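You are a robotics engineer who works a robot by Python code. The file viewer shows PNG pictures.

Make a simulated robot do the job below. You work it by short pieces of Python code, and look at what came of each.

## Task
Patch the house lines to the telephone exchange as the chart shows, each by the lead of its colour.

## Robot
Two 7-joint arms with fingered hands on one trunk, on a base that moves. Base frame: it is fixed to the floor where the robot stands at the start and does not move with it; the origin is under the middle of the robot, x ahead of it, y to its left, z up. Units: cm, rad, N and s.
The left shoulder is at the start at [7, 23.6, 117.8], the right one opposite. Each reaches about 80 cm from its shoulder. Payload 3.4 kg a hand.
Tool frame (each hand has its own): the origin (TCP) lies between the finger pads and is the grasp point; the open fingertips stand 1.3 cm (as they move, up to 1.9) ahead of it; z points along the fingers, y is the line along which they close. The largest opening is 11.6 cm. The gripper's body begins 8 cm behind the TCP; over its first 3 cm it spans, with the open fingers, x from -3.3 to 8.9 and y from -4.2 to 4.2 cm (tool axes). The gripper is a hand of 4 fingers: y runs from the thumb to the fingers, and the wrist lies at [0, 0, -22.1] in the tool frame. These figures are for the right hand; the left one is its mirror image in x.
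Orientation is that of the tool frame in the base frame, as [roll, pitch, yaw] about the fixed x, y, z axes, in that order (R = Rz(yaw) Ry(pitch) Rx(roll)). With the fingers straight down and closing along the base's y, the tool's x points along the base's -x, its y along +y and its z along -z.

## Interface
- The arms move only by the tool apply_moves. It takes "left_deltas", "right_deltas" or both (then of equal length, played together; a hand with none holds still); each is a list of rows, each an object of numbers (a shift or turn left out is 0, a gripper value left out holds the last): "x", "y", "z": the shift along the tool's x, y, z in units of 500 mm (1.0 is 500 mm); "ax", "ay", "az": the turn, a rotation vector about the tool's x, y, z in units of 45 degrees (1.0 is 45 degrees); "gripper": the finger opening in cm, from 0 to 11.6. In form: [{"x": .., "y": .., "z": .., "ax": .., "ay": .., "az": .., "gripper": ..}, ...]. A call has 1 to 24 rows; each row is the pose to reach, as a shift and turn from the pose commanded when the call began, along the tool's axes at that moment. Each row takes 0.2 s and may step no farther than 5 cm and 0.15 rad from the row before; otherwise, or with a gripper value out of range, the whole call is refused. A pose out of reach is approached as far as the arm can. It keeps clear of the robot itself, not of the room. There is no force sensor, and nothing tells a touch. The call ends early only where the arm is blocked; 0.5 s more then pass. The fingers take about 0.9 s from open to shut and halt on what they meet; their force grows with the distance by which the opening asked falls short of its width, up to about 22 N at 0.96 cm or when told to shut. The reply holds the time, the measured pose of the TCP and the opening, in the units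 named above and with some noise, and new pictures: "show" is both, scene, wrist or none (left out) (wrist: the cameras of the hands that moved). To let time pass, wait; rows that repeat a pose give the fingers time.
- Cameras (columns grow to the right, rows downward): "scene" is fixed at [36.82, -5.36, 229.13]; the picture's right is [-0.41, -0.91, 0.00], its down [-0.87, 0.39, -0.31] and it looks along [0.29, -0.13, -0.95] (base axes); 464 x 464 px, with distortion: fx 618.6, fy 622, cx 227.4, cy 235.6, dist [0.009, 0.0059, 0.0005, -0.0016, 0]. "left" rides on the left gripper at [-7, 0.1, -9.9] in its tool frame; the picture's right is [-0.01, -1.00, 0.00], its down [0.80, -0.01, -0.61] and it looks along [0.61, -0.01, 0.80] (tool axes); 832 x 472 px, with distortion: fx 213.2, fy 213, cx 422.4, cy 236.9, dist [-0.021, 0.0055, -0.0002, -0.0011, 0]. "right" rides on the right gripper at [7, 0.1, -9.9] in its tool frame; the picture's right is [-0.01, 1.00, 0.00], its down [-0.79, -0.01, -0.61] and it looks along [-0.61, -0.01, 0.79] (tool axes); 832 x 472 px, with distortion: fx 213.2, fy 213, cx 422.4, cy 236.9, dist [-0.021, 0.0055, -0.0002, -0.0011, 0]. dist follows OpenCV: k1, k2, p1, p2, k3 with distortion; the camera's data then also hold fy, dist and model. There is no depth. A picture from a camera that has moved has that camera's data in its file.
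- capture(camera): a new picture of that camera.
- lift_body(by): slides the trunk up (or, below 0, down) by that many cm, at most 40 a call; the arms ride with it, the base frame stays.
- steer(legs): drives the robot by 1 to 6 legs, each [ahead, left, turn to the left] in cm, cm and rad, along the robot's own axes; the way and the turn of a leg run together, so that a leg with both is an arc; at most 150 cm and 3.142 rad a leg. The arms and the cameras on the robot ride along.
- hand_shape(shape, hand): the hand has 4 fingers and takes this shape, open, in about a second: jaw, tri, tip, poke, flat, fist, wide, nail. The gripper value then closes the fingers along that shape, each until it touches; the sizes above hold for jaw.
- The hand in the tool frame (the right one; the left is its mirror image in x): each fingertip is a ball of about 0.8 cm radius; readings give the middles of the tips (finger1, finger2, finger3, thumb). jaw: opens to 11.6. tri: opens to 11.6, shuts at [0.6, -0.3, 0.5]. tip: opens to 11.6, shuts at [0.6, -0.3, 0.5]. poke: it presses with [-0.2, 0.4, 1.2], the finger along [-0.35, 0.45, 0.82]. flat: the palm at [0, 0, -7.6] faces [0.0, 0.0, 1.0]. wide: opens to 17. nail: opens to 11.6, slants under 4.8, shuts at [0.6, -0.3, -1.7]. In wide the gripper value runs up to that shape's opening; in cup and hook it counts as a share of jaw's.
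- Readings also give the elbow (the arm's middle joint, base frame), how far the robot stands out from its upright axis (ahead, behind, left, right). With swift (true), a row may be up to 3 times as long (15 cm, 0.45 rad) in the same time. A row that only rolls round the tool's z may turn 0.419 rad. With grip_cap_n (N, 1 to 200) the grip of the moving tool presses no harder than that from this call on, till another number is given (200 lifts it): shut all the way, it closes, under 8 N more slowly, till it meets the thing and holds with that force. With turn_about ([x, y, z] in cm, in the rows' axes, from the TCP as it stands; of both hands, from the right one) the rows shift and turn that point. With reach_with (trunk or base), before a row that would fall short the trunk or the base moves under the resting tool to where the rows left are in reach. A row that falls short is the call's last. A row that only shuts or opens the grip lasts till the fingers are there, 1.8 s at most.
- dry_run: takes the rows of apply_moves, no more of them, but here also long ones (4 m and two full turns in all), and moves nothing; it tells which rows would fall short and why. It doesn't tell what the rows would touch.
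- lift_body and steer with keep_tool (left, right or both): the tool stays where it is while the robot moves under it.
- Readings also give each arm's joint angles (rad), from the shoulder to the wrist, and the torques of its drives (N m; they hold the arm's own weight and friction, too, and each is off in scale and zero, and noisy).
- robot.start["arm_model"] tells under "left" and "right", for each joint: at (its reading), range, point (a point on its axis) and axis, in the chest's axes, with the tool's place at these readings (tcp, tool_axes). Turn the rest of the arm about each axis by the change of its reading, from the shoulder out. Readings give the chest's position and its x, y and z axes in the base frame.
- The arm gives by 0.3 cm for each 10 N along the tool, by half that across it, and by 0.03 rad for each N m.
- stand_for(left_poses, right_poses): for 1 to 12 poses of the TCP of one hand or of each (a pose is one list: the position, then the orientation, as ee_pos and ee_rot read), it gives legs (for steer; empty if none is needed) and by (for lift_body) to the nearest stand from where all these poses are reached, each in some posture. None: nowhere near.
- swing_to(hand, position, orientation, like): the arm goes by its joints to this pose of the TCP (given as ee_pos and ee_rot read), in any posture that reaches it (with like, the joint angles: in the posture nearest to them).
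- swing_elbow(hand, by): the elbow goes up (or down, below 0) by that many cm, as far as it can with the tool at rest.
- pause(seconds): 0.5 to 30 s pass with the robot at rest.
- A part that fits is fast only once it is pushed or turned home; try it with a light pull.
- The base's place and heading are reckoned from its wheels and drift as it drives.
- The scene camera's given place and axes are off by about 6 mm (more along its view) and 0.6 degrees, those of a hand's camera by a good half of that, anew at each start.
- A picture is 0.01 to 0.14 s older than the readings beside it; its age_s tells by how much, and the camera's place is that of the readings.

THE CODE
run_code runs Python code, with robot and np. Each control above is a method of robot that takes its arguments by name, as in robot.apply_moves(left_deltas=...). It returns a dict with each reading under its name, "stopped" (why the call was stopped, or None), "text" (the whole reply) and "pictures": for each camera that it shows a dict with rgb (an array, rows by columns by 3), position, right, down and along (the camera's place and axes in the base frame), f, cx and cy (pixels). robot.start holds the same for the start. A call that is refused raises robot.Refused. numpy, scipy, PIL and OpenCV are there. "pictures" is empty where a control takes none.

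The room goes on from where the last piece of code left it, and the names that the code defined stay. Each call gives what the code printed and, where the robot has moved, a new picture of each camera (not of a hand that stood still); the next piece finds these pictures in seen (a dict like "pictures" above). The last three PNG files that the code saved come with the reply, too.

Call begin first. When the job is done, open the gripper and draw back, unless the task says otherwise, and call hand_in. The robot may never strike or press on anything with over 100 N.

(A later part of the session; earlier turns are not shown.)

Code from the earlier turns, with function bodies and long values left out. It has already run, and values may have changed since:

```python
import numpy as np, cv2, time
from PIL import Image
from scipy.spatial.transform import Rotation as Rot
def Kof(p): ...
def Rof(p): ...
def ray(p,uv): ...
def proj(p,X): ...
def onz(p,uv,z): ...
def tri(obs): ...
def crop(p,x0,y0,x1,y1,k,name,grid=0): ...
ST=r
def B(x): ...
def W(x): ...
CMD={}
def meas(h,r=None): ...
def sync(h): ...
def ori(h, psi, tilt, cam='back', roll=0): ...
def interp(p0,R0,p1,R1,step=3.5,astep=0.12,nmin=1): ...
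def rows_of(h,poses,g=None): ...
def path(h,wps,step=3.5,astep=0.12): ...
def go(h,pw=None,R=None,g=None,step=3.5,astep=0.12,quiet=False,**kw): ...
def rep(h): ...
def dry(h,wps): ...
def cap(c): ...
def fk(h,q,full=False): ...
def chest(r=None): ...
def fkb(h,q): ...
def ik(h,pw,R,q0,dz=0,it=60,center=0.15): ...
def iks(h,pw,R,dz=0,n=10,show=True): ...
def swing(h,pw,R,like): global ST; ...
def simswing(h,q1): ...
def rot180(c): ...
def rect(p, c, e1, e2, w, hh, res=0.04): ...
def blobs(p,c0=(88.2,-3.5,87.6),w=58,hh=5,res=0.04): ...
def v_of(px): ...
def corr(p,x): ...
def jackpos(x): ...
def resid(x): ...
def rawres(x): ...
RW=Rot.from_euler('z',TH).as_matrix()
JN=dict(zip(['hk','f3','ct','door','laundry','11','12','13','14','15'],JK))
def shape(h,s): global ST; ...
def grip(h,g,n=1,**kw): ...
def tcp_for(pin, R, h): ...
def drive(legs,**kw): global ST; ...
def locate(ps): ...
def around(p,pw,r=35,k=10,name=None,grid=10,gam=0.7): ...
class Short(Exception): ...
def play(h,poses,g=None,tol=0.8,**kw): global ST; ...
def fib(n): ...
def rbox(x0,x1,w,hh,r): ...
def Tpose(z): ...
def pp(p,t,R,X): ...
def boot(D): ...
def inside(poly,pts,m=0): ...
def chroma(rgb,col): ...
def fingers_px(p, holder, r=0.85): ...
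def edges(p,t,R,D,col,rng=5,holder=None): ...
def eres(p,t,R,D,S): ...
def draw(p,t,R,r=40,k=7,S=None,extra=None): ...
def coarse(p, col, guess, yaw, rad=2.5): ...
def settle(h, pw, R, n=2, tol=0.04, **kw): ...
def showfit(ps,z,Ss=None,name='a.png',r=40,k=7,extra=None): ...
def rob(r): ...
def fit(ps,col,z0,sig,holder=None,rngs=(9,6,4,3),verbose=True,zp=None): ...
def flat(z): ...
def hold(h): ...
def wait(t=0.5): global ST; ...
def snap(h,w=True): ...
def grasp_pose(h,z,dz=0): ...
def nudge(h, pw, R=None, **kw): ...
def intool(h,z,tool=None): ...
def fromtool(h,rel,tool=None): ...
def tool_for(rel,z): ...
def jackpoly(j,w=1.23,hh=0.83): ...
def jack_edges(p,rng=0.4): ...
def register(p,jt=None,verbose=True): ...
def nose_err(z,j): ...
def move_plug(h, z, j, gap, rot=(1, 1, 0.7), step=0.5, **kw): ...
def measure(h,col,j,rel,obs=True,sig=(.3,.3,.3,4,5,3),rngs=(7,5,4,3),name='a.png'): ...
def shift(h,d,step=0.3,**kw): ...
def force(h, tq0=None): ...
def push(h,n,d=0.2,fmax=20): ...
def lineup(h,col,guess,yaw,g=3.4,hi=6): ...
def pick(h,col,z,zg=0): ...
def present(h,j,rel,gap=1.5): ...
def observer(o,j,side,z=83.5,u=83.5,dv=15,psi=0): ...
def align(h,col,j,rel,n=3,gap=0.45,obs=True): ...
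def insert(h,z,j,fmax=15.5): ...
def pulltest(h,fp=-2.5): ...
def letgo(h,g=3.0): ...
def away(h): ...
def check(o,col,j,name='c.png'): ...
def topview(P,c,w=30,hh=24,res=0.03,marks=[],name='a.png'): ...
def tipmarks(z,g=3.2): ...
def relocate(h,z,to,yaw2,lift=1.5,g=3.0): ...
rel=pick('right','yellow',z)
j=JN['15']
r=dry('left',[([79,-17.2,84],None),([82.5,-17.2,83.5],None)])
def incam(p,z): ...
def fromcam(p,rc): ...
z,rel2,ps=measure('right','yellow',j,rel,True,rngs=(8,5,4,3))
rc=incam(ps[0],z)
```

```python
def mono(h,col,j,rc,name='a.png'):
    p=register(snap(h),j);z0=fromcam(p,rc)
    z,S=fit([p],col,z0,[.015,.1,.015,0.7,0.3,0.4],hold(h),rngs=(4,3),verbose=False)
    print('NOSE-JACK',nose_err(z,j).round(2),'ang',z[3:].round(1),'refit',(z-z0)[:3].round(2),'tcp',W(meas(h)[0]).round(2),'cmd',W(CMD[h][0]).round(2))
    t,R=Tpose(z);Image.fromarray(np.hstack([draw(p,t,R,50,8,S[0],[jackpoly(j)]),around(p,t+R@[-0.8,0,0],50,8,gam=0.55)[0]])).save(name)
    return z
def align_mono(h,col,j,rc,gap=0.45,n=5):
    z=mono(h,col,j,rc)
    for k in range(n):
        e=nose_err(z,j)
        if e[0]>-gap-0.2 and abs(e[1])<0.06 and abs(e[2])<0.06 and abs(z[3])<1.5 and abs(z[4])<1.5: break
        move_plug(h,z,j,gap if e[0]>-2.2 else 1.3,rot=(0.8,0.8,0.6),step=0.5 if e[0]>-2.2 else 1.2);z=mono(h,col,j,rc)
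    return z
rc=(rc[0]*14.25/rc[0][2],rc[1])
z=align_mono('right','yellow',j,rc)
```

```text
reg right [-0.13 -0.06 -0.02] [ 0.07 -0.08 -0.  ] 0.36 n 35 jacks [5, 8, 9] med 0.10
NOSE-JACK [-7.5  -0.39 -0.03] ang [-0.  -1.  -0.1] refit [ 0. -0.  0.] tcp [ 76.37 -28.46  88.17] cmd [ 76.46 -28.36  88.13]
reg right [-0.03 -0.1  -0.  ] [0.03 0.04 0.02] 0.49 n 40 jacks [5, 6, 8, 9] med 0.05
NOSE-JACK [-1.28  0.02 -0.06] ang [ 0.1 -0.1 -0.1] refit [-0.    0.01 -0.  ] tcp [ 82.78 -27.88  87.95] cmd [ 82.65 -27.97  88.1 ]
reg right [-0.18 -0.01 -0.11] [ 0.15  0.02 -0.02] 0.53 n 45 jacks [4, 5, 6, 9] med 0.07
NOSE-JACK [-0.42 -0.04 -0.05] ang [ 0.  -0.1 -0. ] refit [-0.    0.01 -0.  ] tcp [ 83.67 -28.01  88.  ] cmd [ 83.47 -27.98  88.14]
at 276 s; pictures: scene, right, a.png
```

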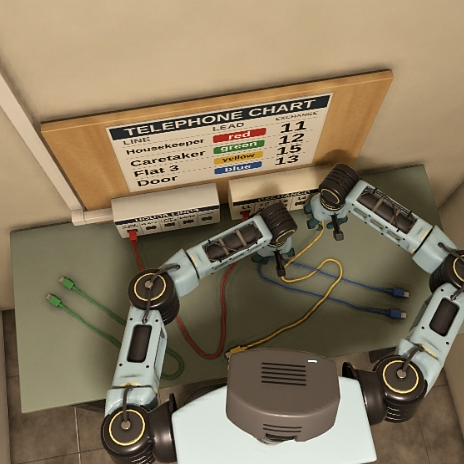

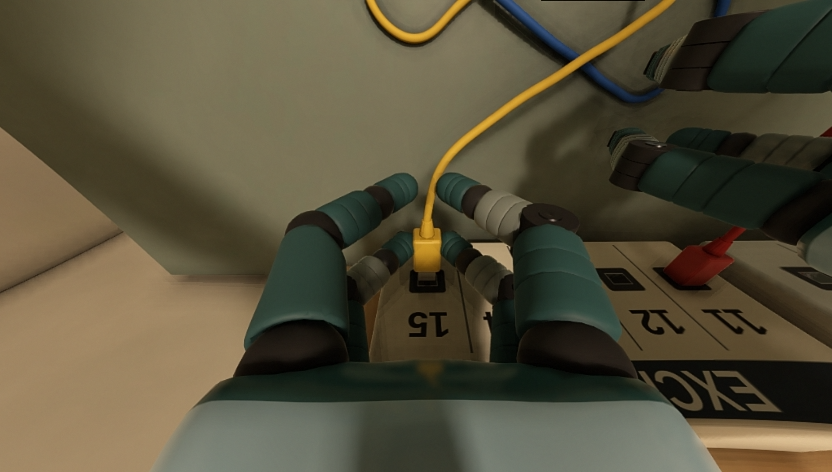

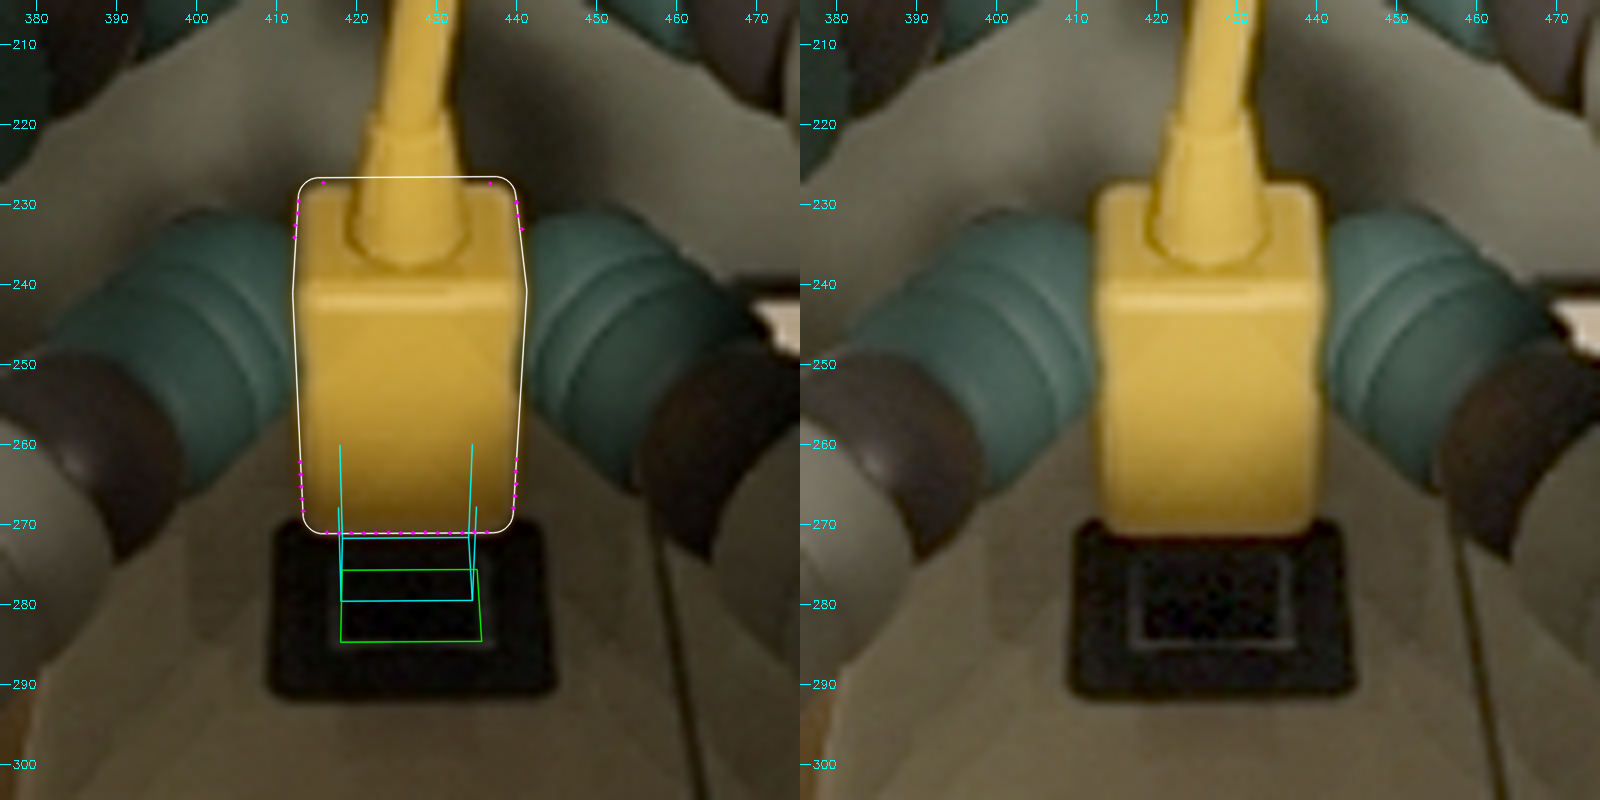

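```python
def home(h,col,j,z,rc):
    e=nose_err(z,j);shift(h,[0,-e[1],-e[2]])
    ok=insert(h,z,j);print('home',ok)
    if ok: pulltest(h)
    return ok,mono(h,col,j,rc)
ok,z=home('right','yellow',j,z,rc)
```

```text
F0 [ 0.3 -0.2]
depth -0.36 at [ 83.72 -27.91  88.17] lag -0.05 F [-0.1 -0.1]
depth -0.31 at [ 83.78 -27.93  88.03] lag 0.09 F [0.4 0. ]
depth -0.14 at [ 83.95 -28.01  88.06] lag 0.13 F [ 0.7 -0. ]
depth 0.17 at [ 84.26 -28.01  88.04] lag 0.02 F [ 2.6 -0.2]
depth 0.36 at [ 84.45 -28.01  88.18] lag 0.02 F [ 2.9 -0.4]
depth 0.48 at [ 84.56 -27.92  88.16] lag 0.11 F [ 4.6 -0.4]
depth 0.60 at [ 84.69 -27.96  88.25] lag 0.18 F [ 7.  -0.7]
depth 0.80 at [ 84.89 -27.91  88.01] lag 0.18 F [10.1  0.3]
depth 0.93 at [ 85.01 -27.83  88.13] lag 0.26 F [ 8.4 -0. ]
depth 1.06 at [ 85.15 -27.92  88.06] lag 0.32 F [9.2 0.7]
depth 1.10 at [ 85.19 -27.94  88.06] lag 0.48 F [13.9 -0.3]
depth 1.19 at [ 85.28 -27.99  88.07] lag 0.59 F [18.2  0.3]
home True
pull at [ 85.27 -27.99  88.07] F [16.3 -0.2]
pull at [ 85.25 -27.99  88.07] F [13.  -0.4]
pull at [ 85.22 -27.87  88.13] F [7.  0.4]
pull at [ 85.16 -27.85  88.13] F [-1.   1.2]
pull at [ 85.12 -27.89  87.99] F [-6.1  1.4]
reg right [-0.03 -0.02 -0.08] [ 0.04 -0.01  0.08] 0.45 n 38 jacks [4, 5, 6, 8, 9] med 0.05
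NOSE-JACK [ 1.07  0.04 -0.01] ang [-0.5  0.1  0. ] refit [-0.01 -0.   -0.02] tcp [ 85.11 -27.88  88.  ] cmd [ 84.87 -27.94  88.19]
at 286 s; pictures: scene, right, a.png
```

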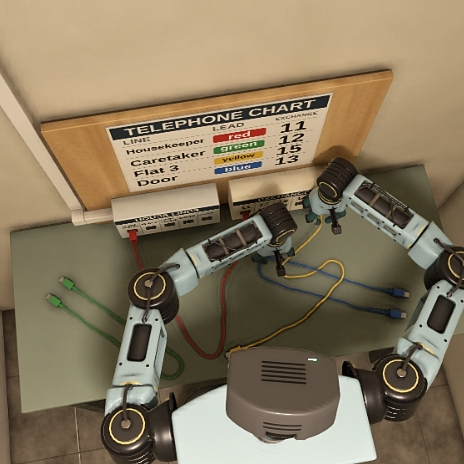

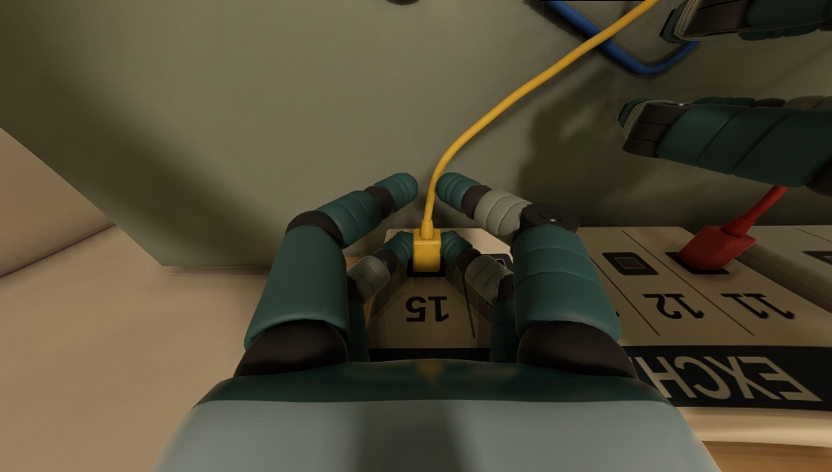

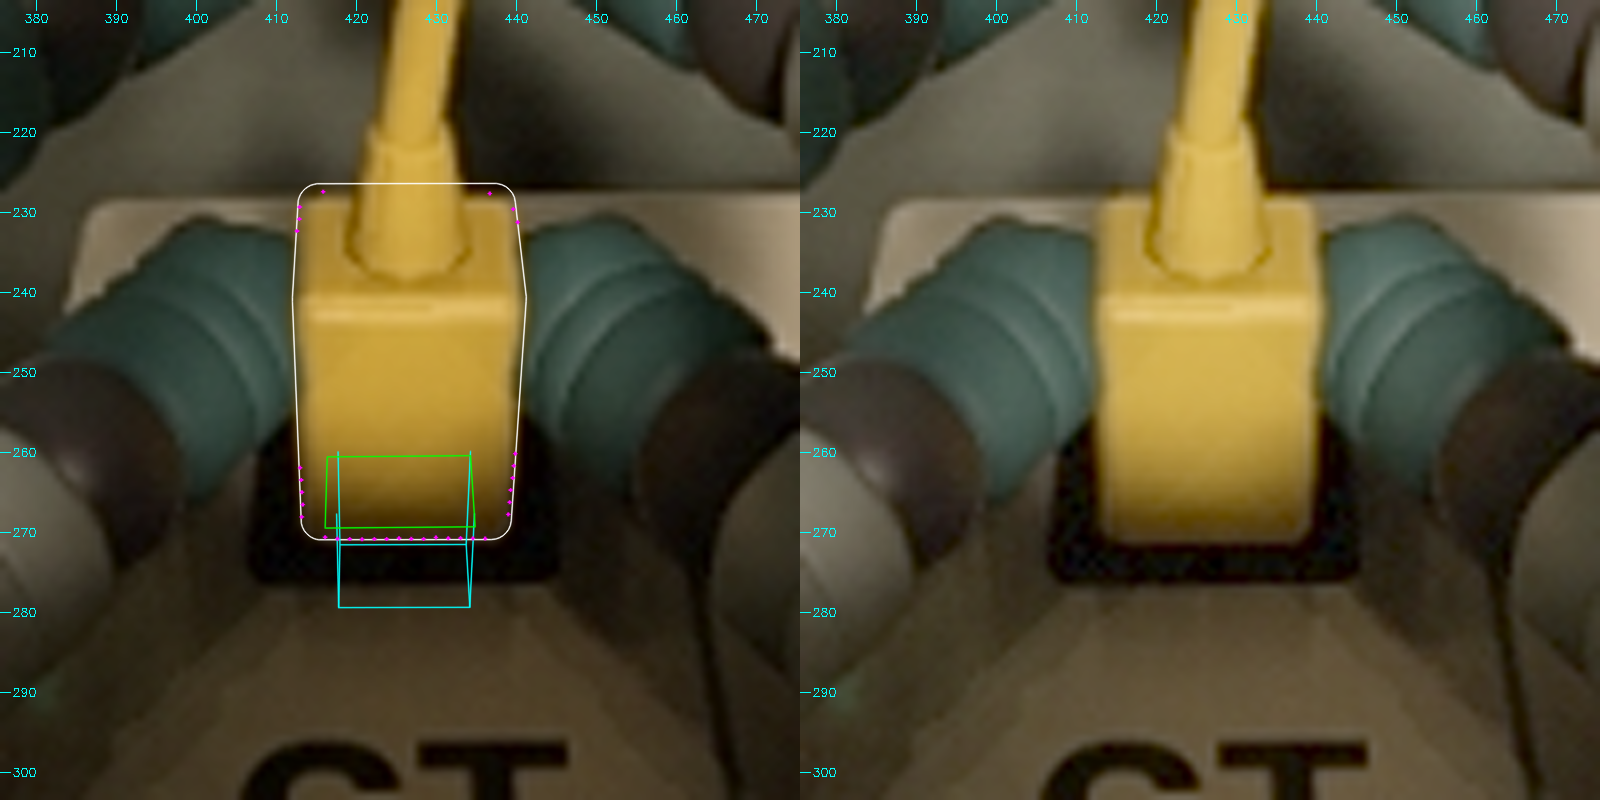

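```python
def letgo(h,g=3.0):
    for k in range(6):
        shift(h,[0.2,0,0],tol=1.5)
        if force(h)[0]>7: break
    for k in range(5):
        shift(h,[-0.15,0,0],tol=1.5)
        if force(h)[0]<3: break
    print('F',force(h));grip(h,g,2)
    for k in range(5):
        wait(0.6);m=np.abs(np.array(ST[h+'_fingertips'])[:,1]).min()
        if m>min(1.95,g/2+0.55): break
    print(k,ST[h+'_fingertips']);return m
letgo('right',3.0);away('right');check('left','yellow',j)
go('right',[78,-32,96],quiet=True)
go('left',[77,-13,95],step=2,quiet=True);go('left',[66,4,95],ori('left',60,0),g=9)
```

```text
F [0.121 1.175]
grip 3.0 -> 2.87 [[1.91, 2.27, 0.51], [-1.83, 1.36, 0.15], [-1.88, -1.39, 0.21], [1.85, -2.29, 0.49]]
1 [[1.91, 2.27, 0.51], [-1.94, 2.17, 0.41], [-1.94, -2.19, 0.47], [1.85, -2.29, 0.49]]
reg left [-0.08 -0.03 -0.05] [ 0.05 -0.04  0.05] 0.35 n 91 jacks [0, 1, 2, 3, 4, 6, 7, 9] med 0.03
fit [ 88.79 -27.99  87.45  -0.54  -0.72   0.98] sd [0.04 0.03 0.01 0.72 0.42 0.59] n [64] med px 0.21
seat [ 0.09 -0.03  0.  ]
left at [65.84  3.89 95.15] err [-0.16 -0.11  0.15] rot [-0.1 -0.4 -0.1] g 8.9 q [1.292, 0.621, -1.332, 2.26, 1.431, -1.768, 1.075] elb [ 63.  34. 112.] chest z 117.47
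at 301 s; pictures: scene, right, left, c.png
```

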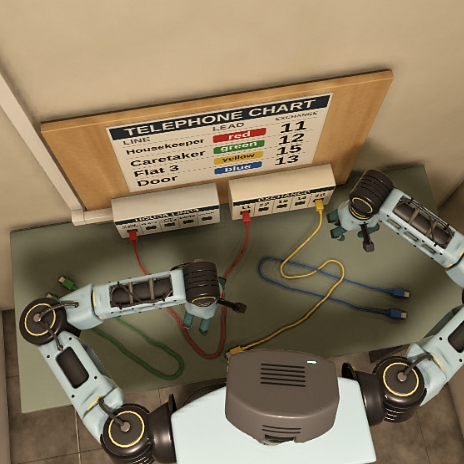

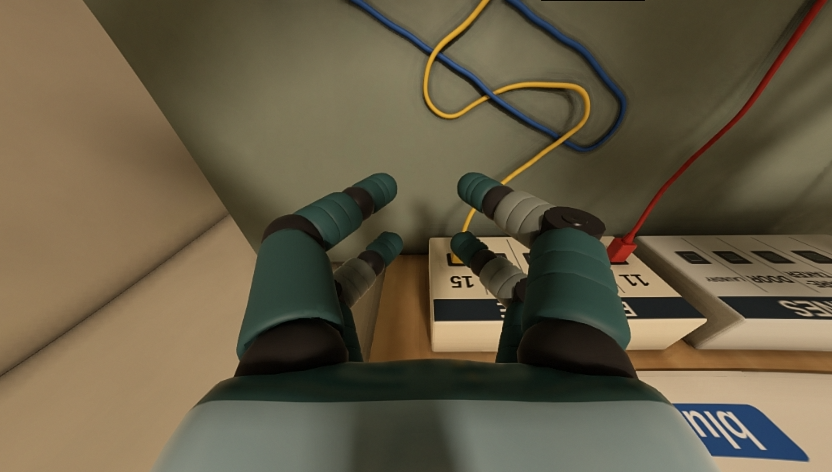

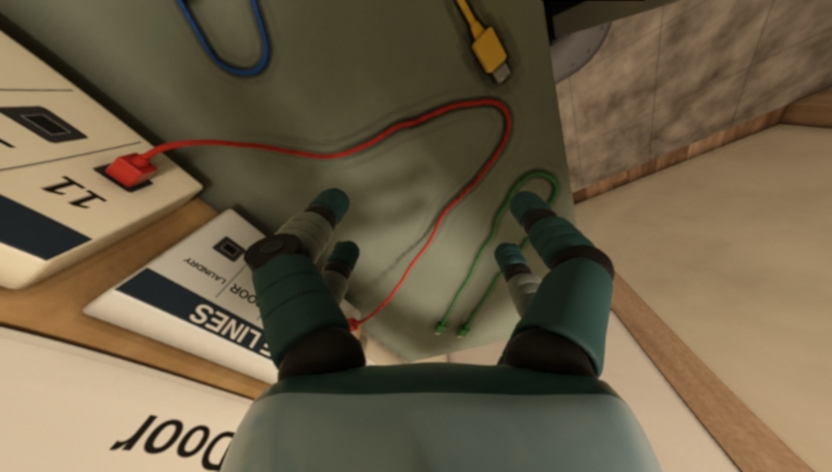

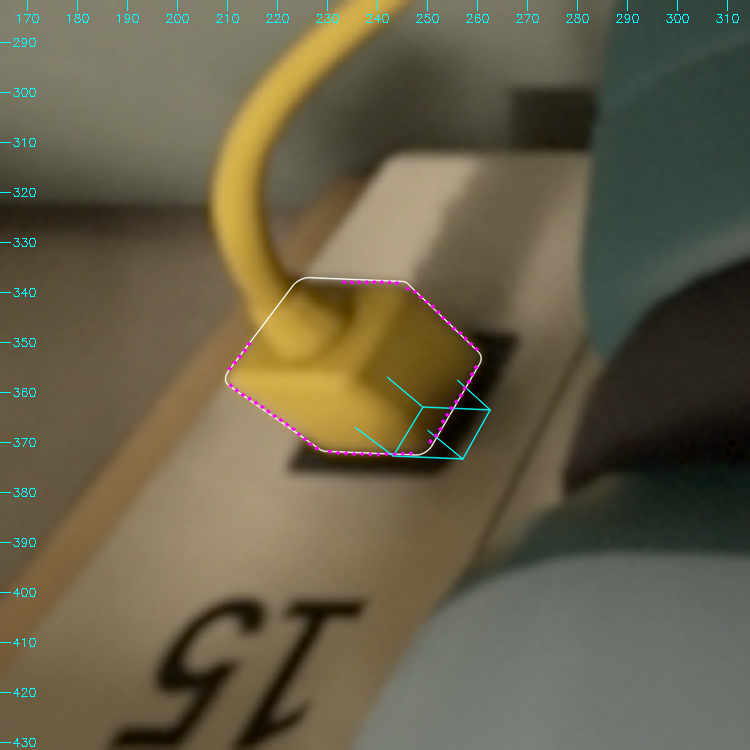

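```python
P=snap('left');zc=coarse(P,'yellow',[56.8,-1.6],108);print(zc)
pw,Rt=grasp_pose('left',zc,0);dry('left',[(pw+[0,0,6],Rt),(pw,Rt)])
z=lineup('left','yellow',[56.8,-1.6],108)
```

```text
[ 56.395  -0.472  80.72  108.      0.      0.   ]
every row is in reach
left fingertips at the last pose, as now bent (base frame): [[60.2, -19.5, 80.8], [60.0, -15.7, 80.8], [49.4, -16.4, 80.8], [49.6, -20.2, 80.9]]
left at [57.44 -3.7  87.27] err [-0.07  0.09 -0.16] rot [ 0.3 -0.2 -0.1] g 5.42 q [1.101, 0.295, -1.545, 2.241, 1.14, -1.759, 2.213] elb [ 64.  26. 105.] chest z 117.22
coarse [ 56.49  -0.64  80.72 108.     0.     0.  ]
fit [56.66 -0.42 80.74 99.71 -0.1  -0.71] sd [0.02 0.03 0.03 0.72 0.5  0.47] n [47] med px 0.26
fit [56.66 -0.42 80.74 99.52 -0.11 -0.71] sd [0.02 0.03 0.03 0.71 0.5  0.47] n [47] med px 0.30
left at [57.33 -3.98 83.69] err [ 0.07 -0.01  0.06] rot [ 0.4 -0.4 -0. ] g 3.05 q [1.075, 0.297, -1.644, 2.192, 1.049, -1.677, 2.051] elb [ 64.  26. 104.] chest z 117.22
fit [ 56.48  -0.32  80.76 102.88  -0.19   0.  ] sd [0.02 0.03 0.03 0.65 0.5  0.48] n [54] med px 0.33
at 306 s; pictures: scene, left, a.png
```

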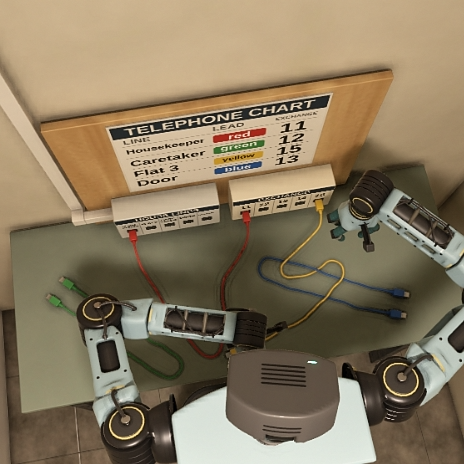

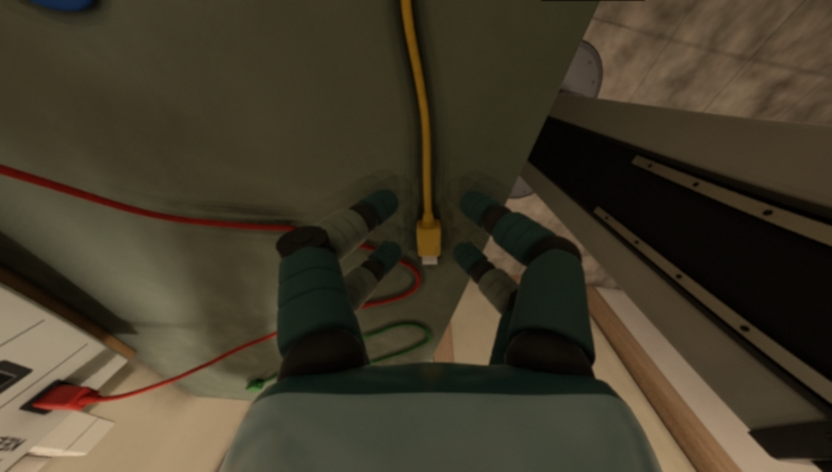

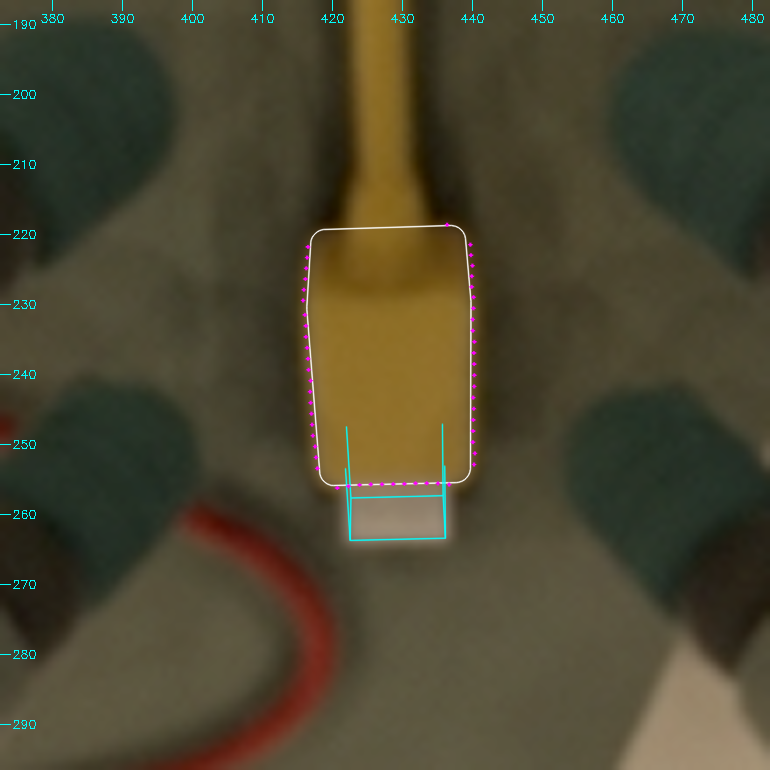

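```python
rel=pick('left','yellow',z)
```

```text
fit [ 56.55  -0.35  80.76 103.3   -0.3    0.03] sd [0.02 0.03 0.03 0.6  0.49 0.47] n [60] med px 0.38
nudged, off by [ 0.   -0.02  0.08]
tq [6.81, -1.45, 4.56, 3.34, -0.2, 0.1, -0.09]
grip 2.2 -> 2.26 [[-1.84, 1.8, 0.43], [1.84, 1.95, 0.54], [1.87, -1.95, 0.53], [-1.94, -1.88, 0.42]]
grip 0.9 -> 1.08 [[-1.89, 0.68, 0.21], [1.89, 1.34, 0.5], [1.92, -1.38, 0.49], [-1.9, -0.91, 0.28]]
fit [ 56.68  -0.37  80.73 101.8   -0.04   0.06] sd [0.02 0.04 0.03 0.69 0.5  0.49] n [31] med px 0.19
[3.564 0.088 0.741]
[[-1.86, 1.24, 0.44], [1.89, 1.48, 0.48], [1.99, -1.51, 0.5], [-1.89, -1.17, 0.54]]
fit [ 56.64  -0.67  83.75 101.86  -2.65  -0.63] sd [0.03 0.05 0.04 0.9  2.32 1.5 ] n [33] med px 0.20
[3.529 0.094 0.716]
at 314 s; pictures: scene, left, b.png
```

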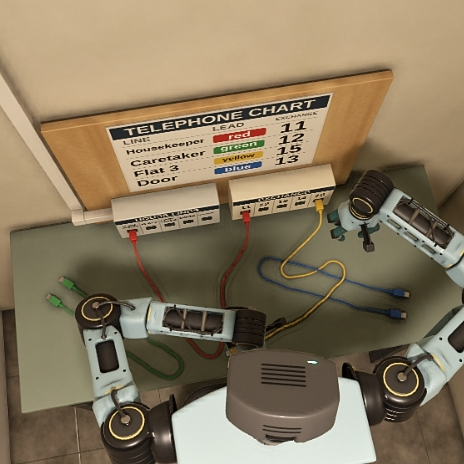

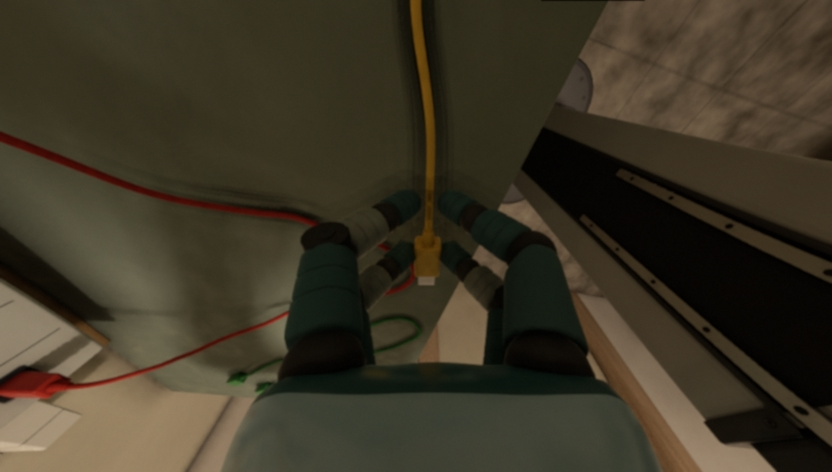

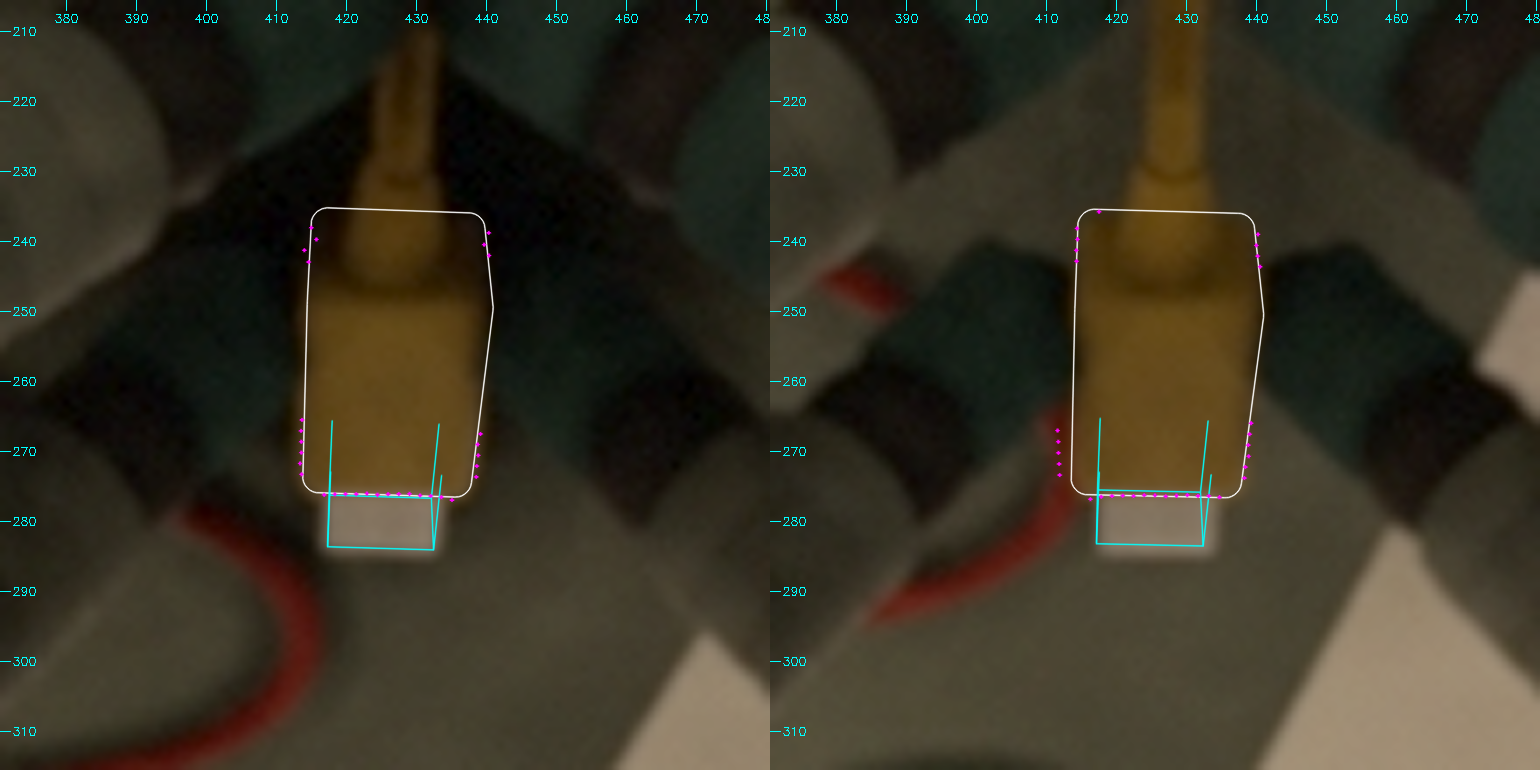

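```python
j=JN['f3']
go('left',[60,-2,90],step=1.5,quiet=True)
go('left',[72,5,91],ori('left',45,0),step=1.5,astep=0.08,quiet=True)
Image.fromarray(cv2.resize(cap('scene')['rgb'],None,fx=2,fy=2,interpolation=cv2.INTER_CUBIC)).save('a.png');print(force('left'))
present('left',j,rel);print(force('left'))
```

```text
[ 0.708 -0.323]
left at [82.63 13.81 88.15] err [ 0.12 -0.13 -0.02] rot [ 0.  -0.1  0.1] g 0.87 q [1.332, 0.737, -1.484, 1.67, 1.382, -1.511, -0.637] elb [ 62.  36. 113.] chest z 117.78
[-0.059  0.687]
at 323 s; pictures: scene, left, a.png
```

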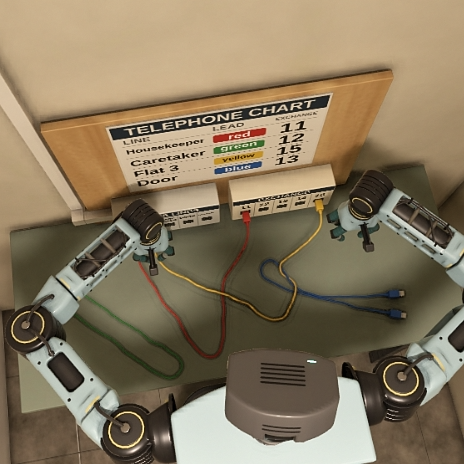

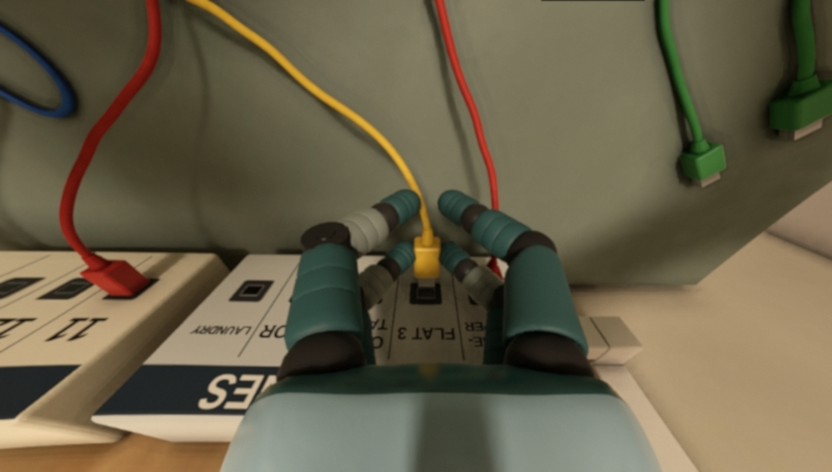

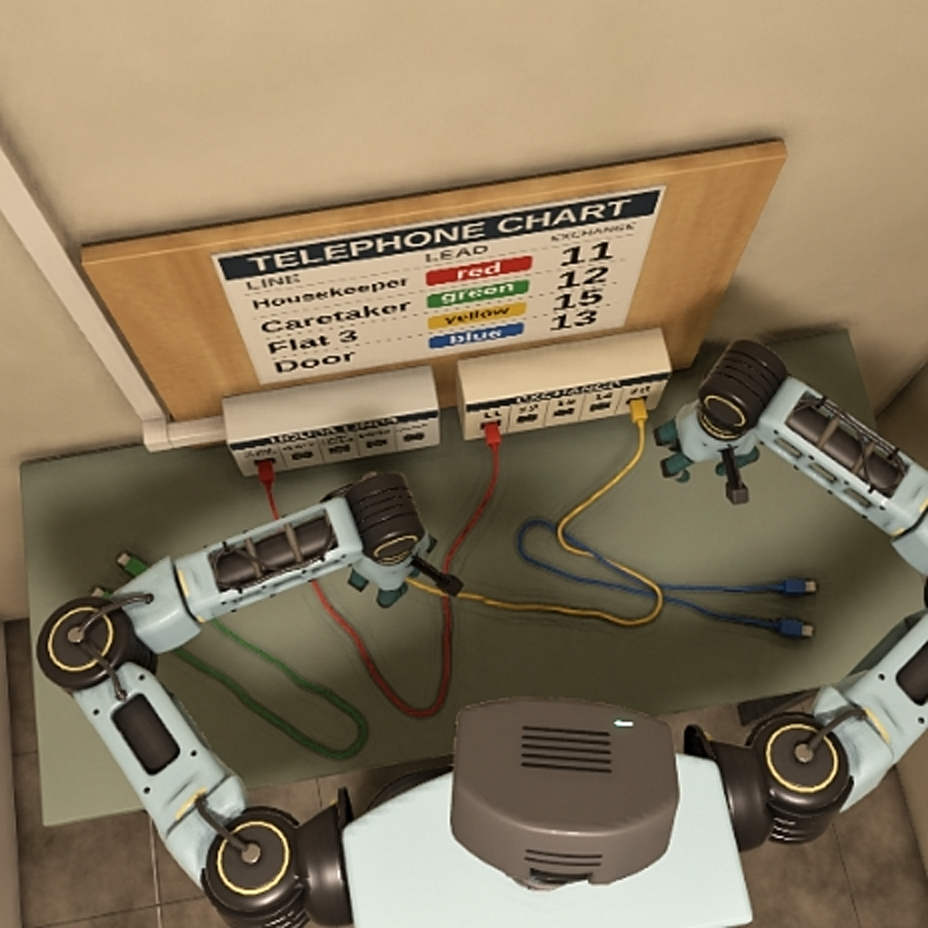

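```python
observer('right',j,-1,z=84,dv=14.3)
z,rel=align('left','yellow',j,rel)
```

```text
right at [83.55 -0.34 83.95] err [ 0.05  0.11 -0.05] rot [-0.3  0.2 -0.1] g 2.04 q [1.262, 0.056, -1.485, 1.133, 1.262, -1.503, -0.496] elb [ 67. -25. 109.] chest z 117.34
reg left [-0.03 -0.06 -0.06] [ 0.03 -0.03  0.09] 0.39 n 19 jacks [0, 1, 2] med 0.07
reg right [-0.1  -0.09 -0.1 ] [-0.01 -0.22  0.12] 0.74 n 78 jacks [1, 2, 3, 4, 6, 7, 8] med 0.04
fit [86.23 14.05 87.52  1.99  3.75  0.65] sd [0.01 0.02 0.01 0.65 0.43 0.97] n [31, 41] med px 0.21
NOSE-JACK [-1.31  0.25  0.15] in tool [ 3.66 -0.09  0.61] tcp [82.57 13.96 88.12] cmd [82.51 13.94 88.17] tq [11.02, 0.57, 6.61, 1.47, -0.07, -0.06, 0.0]
reg left [-0.03 -0.02 -0.08] [ 0.07 -0.03 -0.02] 0.34 n 14 jacks [1] med 0.08
reg right [-0.09 -0.1  -0.08] [ 0.03 -0.2   0.14] 0.71 n 74 jacks [1, 2, 3, 4, 6, 7, 8] med 0.04
fit [87.03 13.76 87.56  0.59  1.34  0.37] sd [0.01 0.02 0.01 0.77 0.47 0.93] n [31, 32] med px 0.18
NOSE-JACK [-0.51 -0.08  0.13] in tool [ 3.7  -0.05  0.5 ] tcp [83.36 13.8  88.24] cmd [83.41 13.82 88.27] tq [11.64, 0.83, 6.41, 0.94, -0.06, -0.09, -0.04]
reg left [-0.06 -0.02 -0.12] [ 0.12 -0.03 -0.02] 0.27 n 12 jacks [1] med 0.16
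reg right [-0.09 -0.1  -0.08] [ 0.03 -0.19  0.16] 0.72 n 64 jacks [1, 2, 4, 6, 7, 8] med 0.05
fit [87.1  13.79 87.46 -0.55  1.34  0.04] sd [0.01 0.02 0.01 0.7  0.45 0.84] n [31, 34] med px 0.18
NOSE-JACK [-0.44 -0.07  0.04] in tool [3.72 0.02 0.61] tcp [83.43 13.94 88.3 ] cmd [83.48 13.92 88.21] tq [11.47, 0.51, 5.88, 1.21, -0.15, -0.09, -0.02]
at 332 s; pictures: scene, right, left, a.png
```

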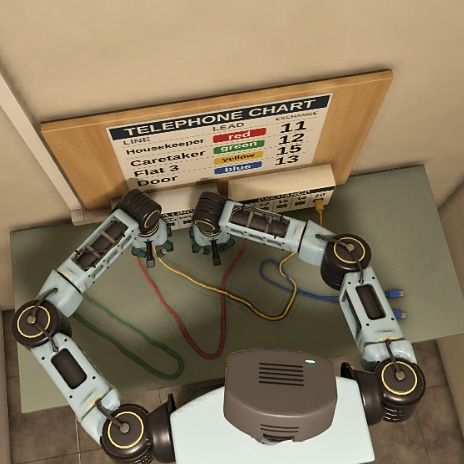

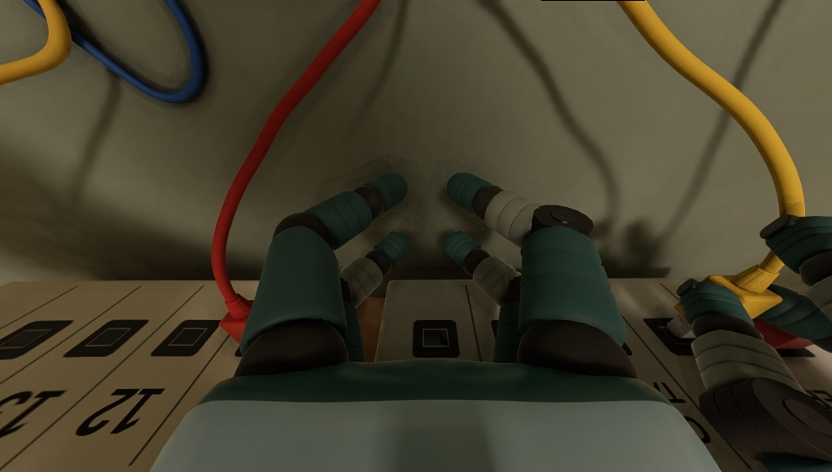

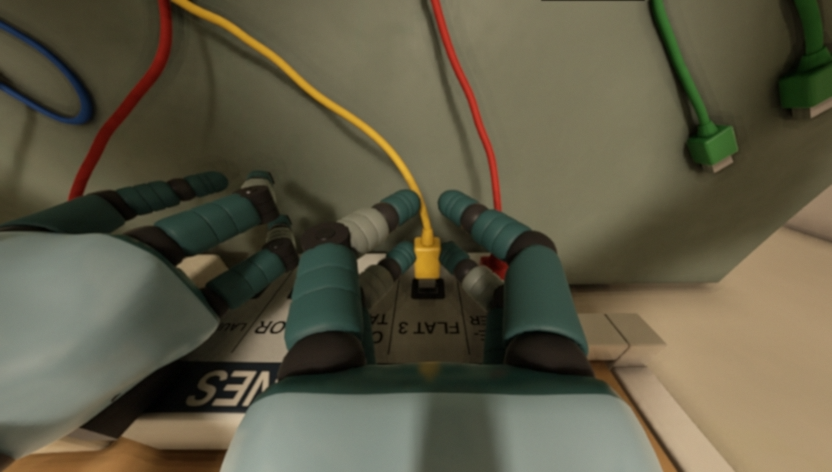

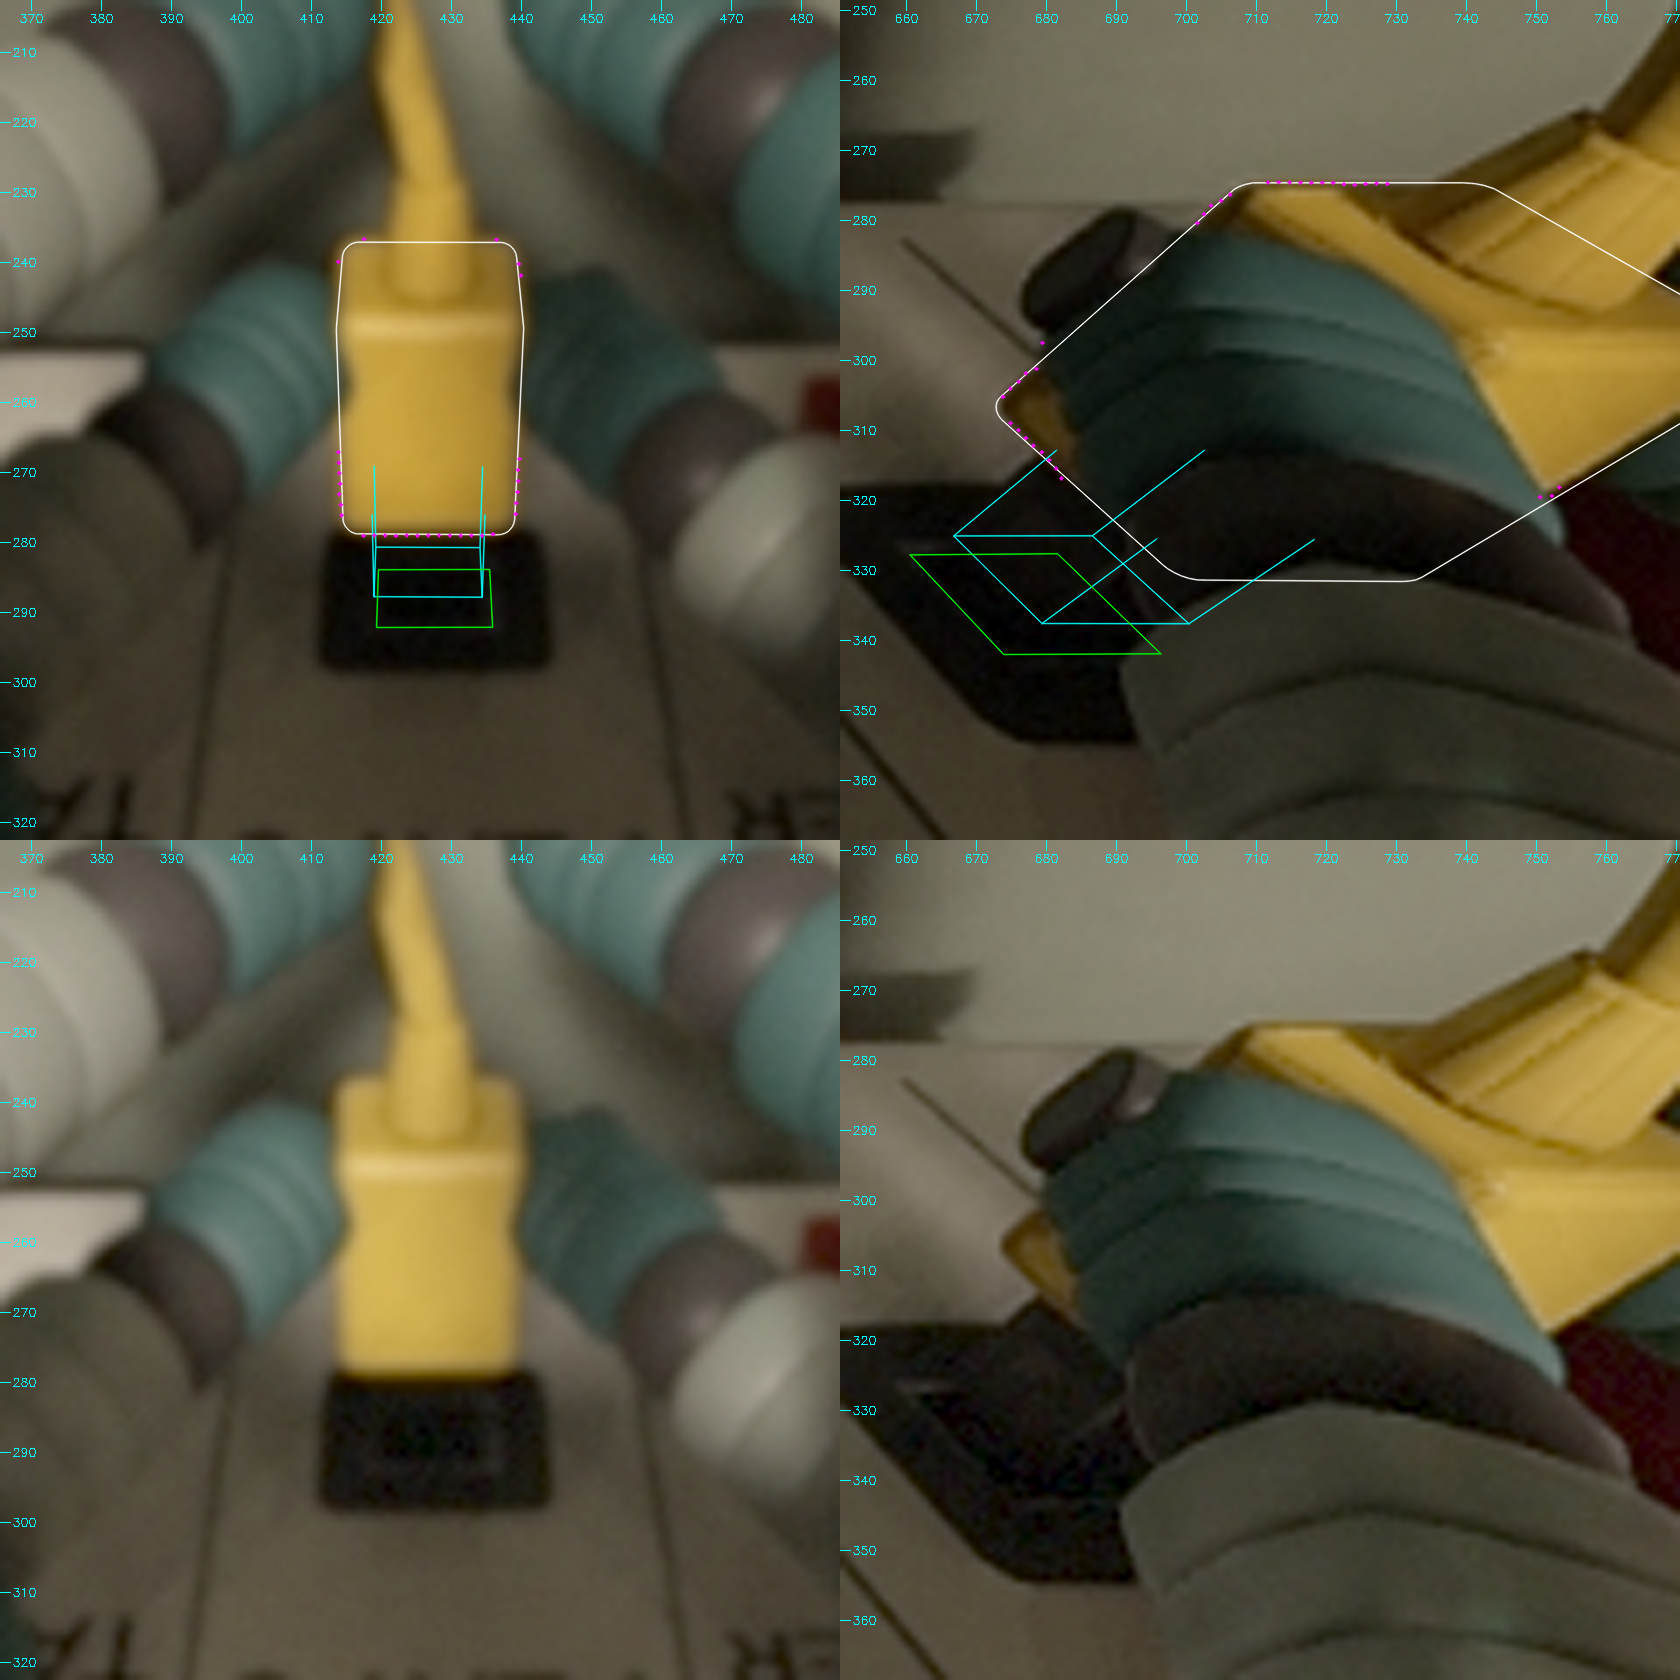

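```python
e=nose_err(z,j);shift('left',[0,-e[1]*0.8,-e[2]*0.8])
ok=insert('left',z,j);print(ok)
if ok: pulltest('left')
z,rel,ps=measure('left','yellow',j,rel,rngs=(4,3));print(incam(ps[0],z))
```

```text
F0 [0.1 0.2]
depth -0.24 at [83.63 14.03 88.33] lag 0.04 F [0.1 0.2]
depth -0.08 at [83.79 13.86 88.27] lag 0.09 F [0.3 0.2]
depth 0.18 at [84.06 14.04 88.27] lag 0.02 F [ 0.9 -0. ]
depth 0.40 at [84.28 13.95 88.24] lag 0.00 F [ 2.9 -0.6]
depth 0.35 at [84.23 13.98 88.24] lag 0.25 F [ 3.9 -0.9]
depth 0.66 at [84.54 13.96 88.18] lag 0.14 F [ 4.2 -1.4]
depth 0.73 at [84.6  13.99 88.25] lag 0.27 F [ 5.8 -0.8]
depth 0.80 at [84.68 13.95 88.24] lag 0.40 F [ 9.1 -0.9]
depth 0.90 at [84.78 14.03 88.07] lag 0.50 F [12.1 -0.8]
depth 1.33 at [85.21 14.01 88.21] lag 0.27 F [ 9.8 -1.3]
depth 1.38 at [85.25 14.01 88.25] lag 0.43 F [12.9 -1.1]
depth 1.32 at [85.19 13.98 88.35] lag 0.68 F [16.6 -1.8]
True
pull at [85.18 13.98 88.37] F [14.4 -1.1]
pull at [85.15 13.99 88.37] F [9.6 0.2]
pull at [85.12 13.98 88.24] F [ 4.8 -0.3]
pull at [85.1  13.97 88.23] F [ 1.9 -0.5]
pull at [84.99 13.9  88.22] F [-3.4 -1.1]
reg left [ 0.07 -0.08 -0.07] [ 0.01 -0.04  0.  ] 0.25 n 24 jacks [1, 2, 3, 4] med 0.07
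reg right [-0.06 -0.06 -0.07] [ 0.05 -0.27  0.23] 0.56 n 73 jacks [0, 1, 2, 3, 4, 6, 7, 8] med 0.06
fit [88.7  13.8  87.45  0.15  0.46 -0.89] sd [0.02 0.02 0.02 0.83 0.67 0.97] n [30, 28] med px 0.21
NOSE-JACK [ 1.16 -0.05  0.01] in tool [ 3.76 -0.01  0.56] tcp [84.98 13.9  88.22] cmd [84.88 13.98 88.18] tq [10.16, -0.84, 5.3, 2.52, 0.97, -0.64, -0.09]
(array([ 0.317,  2.563, 15.302]), array([[ 0.017,  1.   ,  0.003],
       [ 0.831, -0.015,  0.556],
       [ 0.556, -0.007, -0.831]]))
at 342 s; pictures: scene, left, a.png
```

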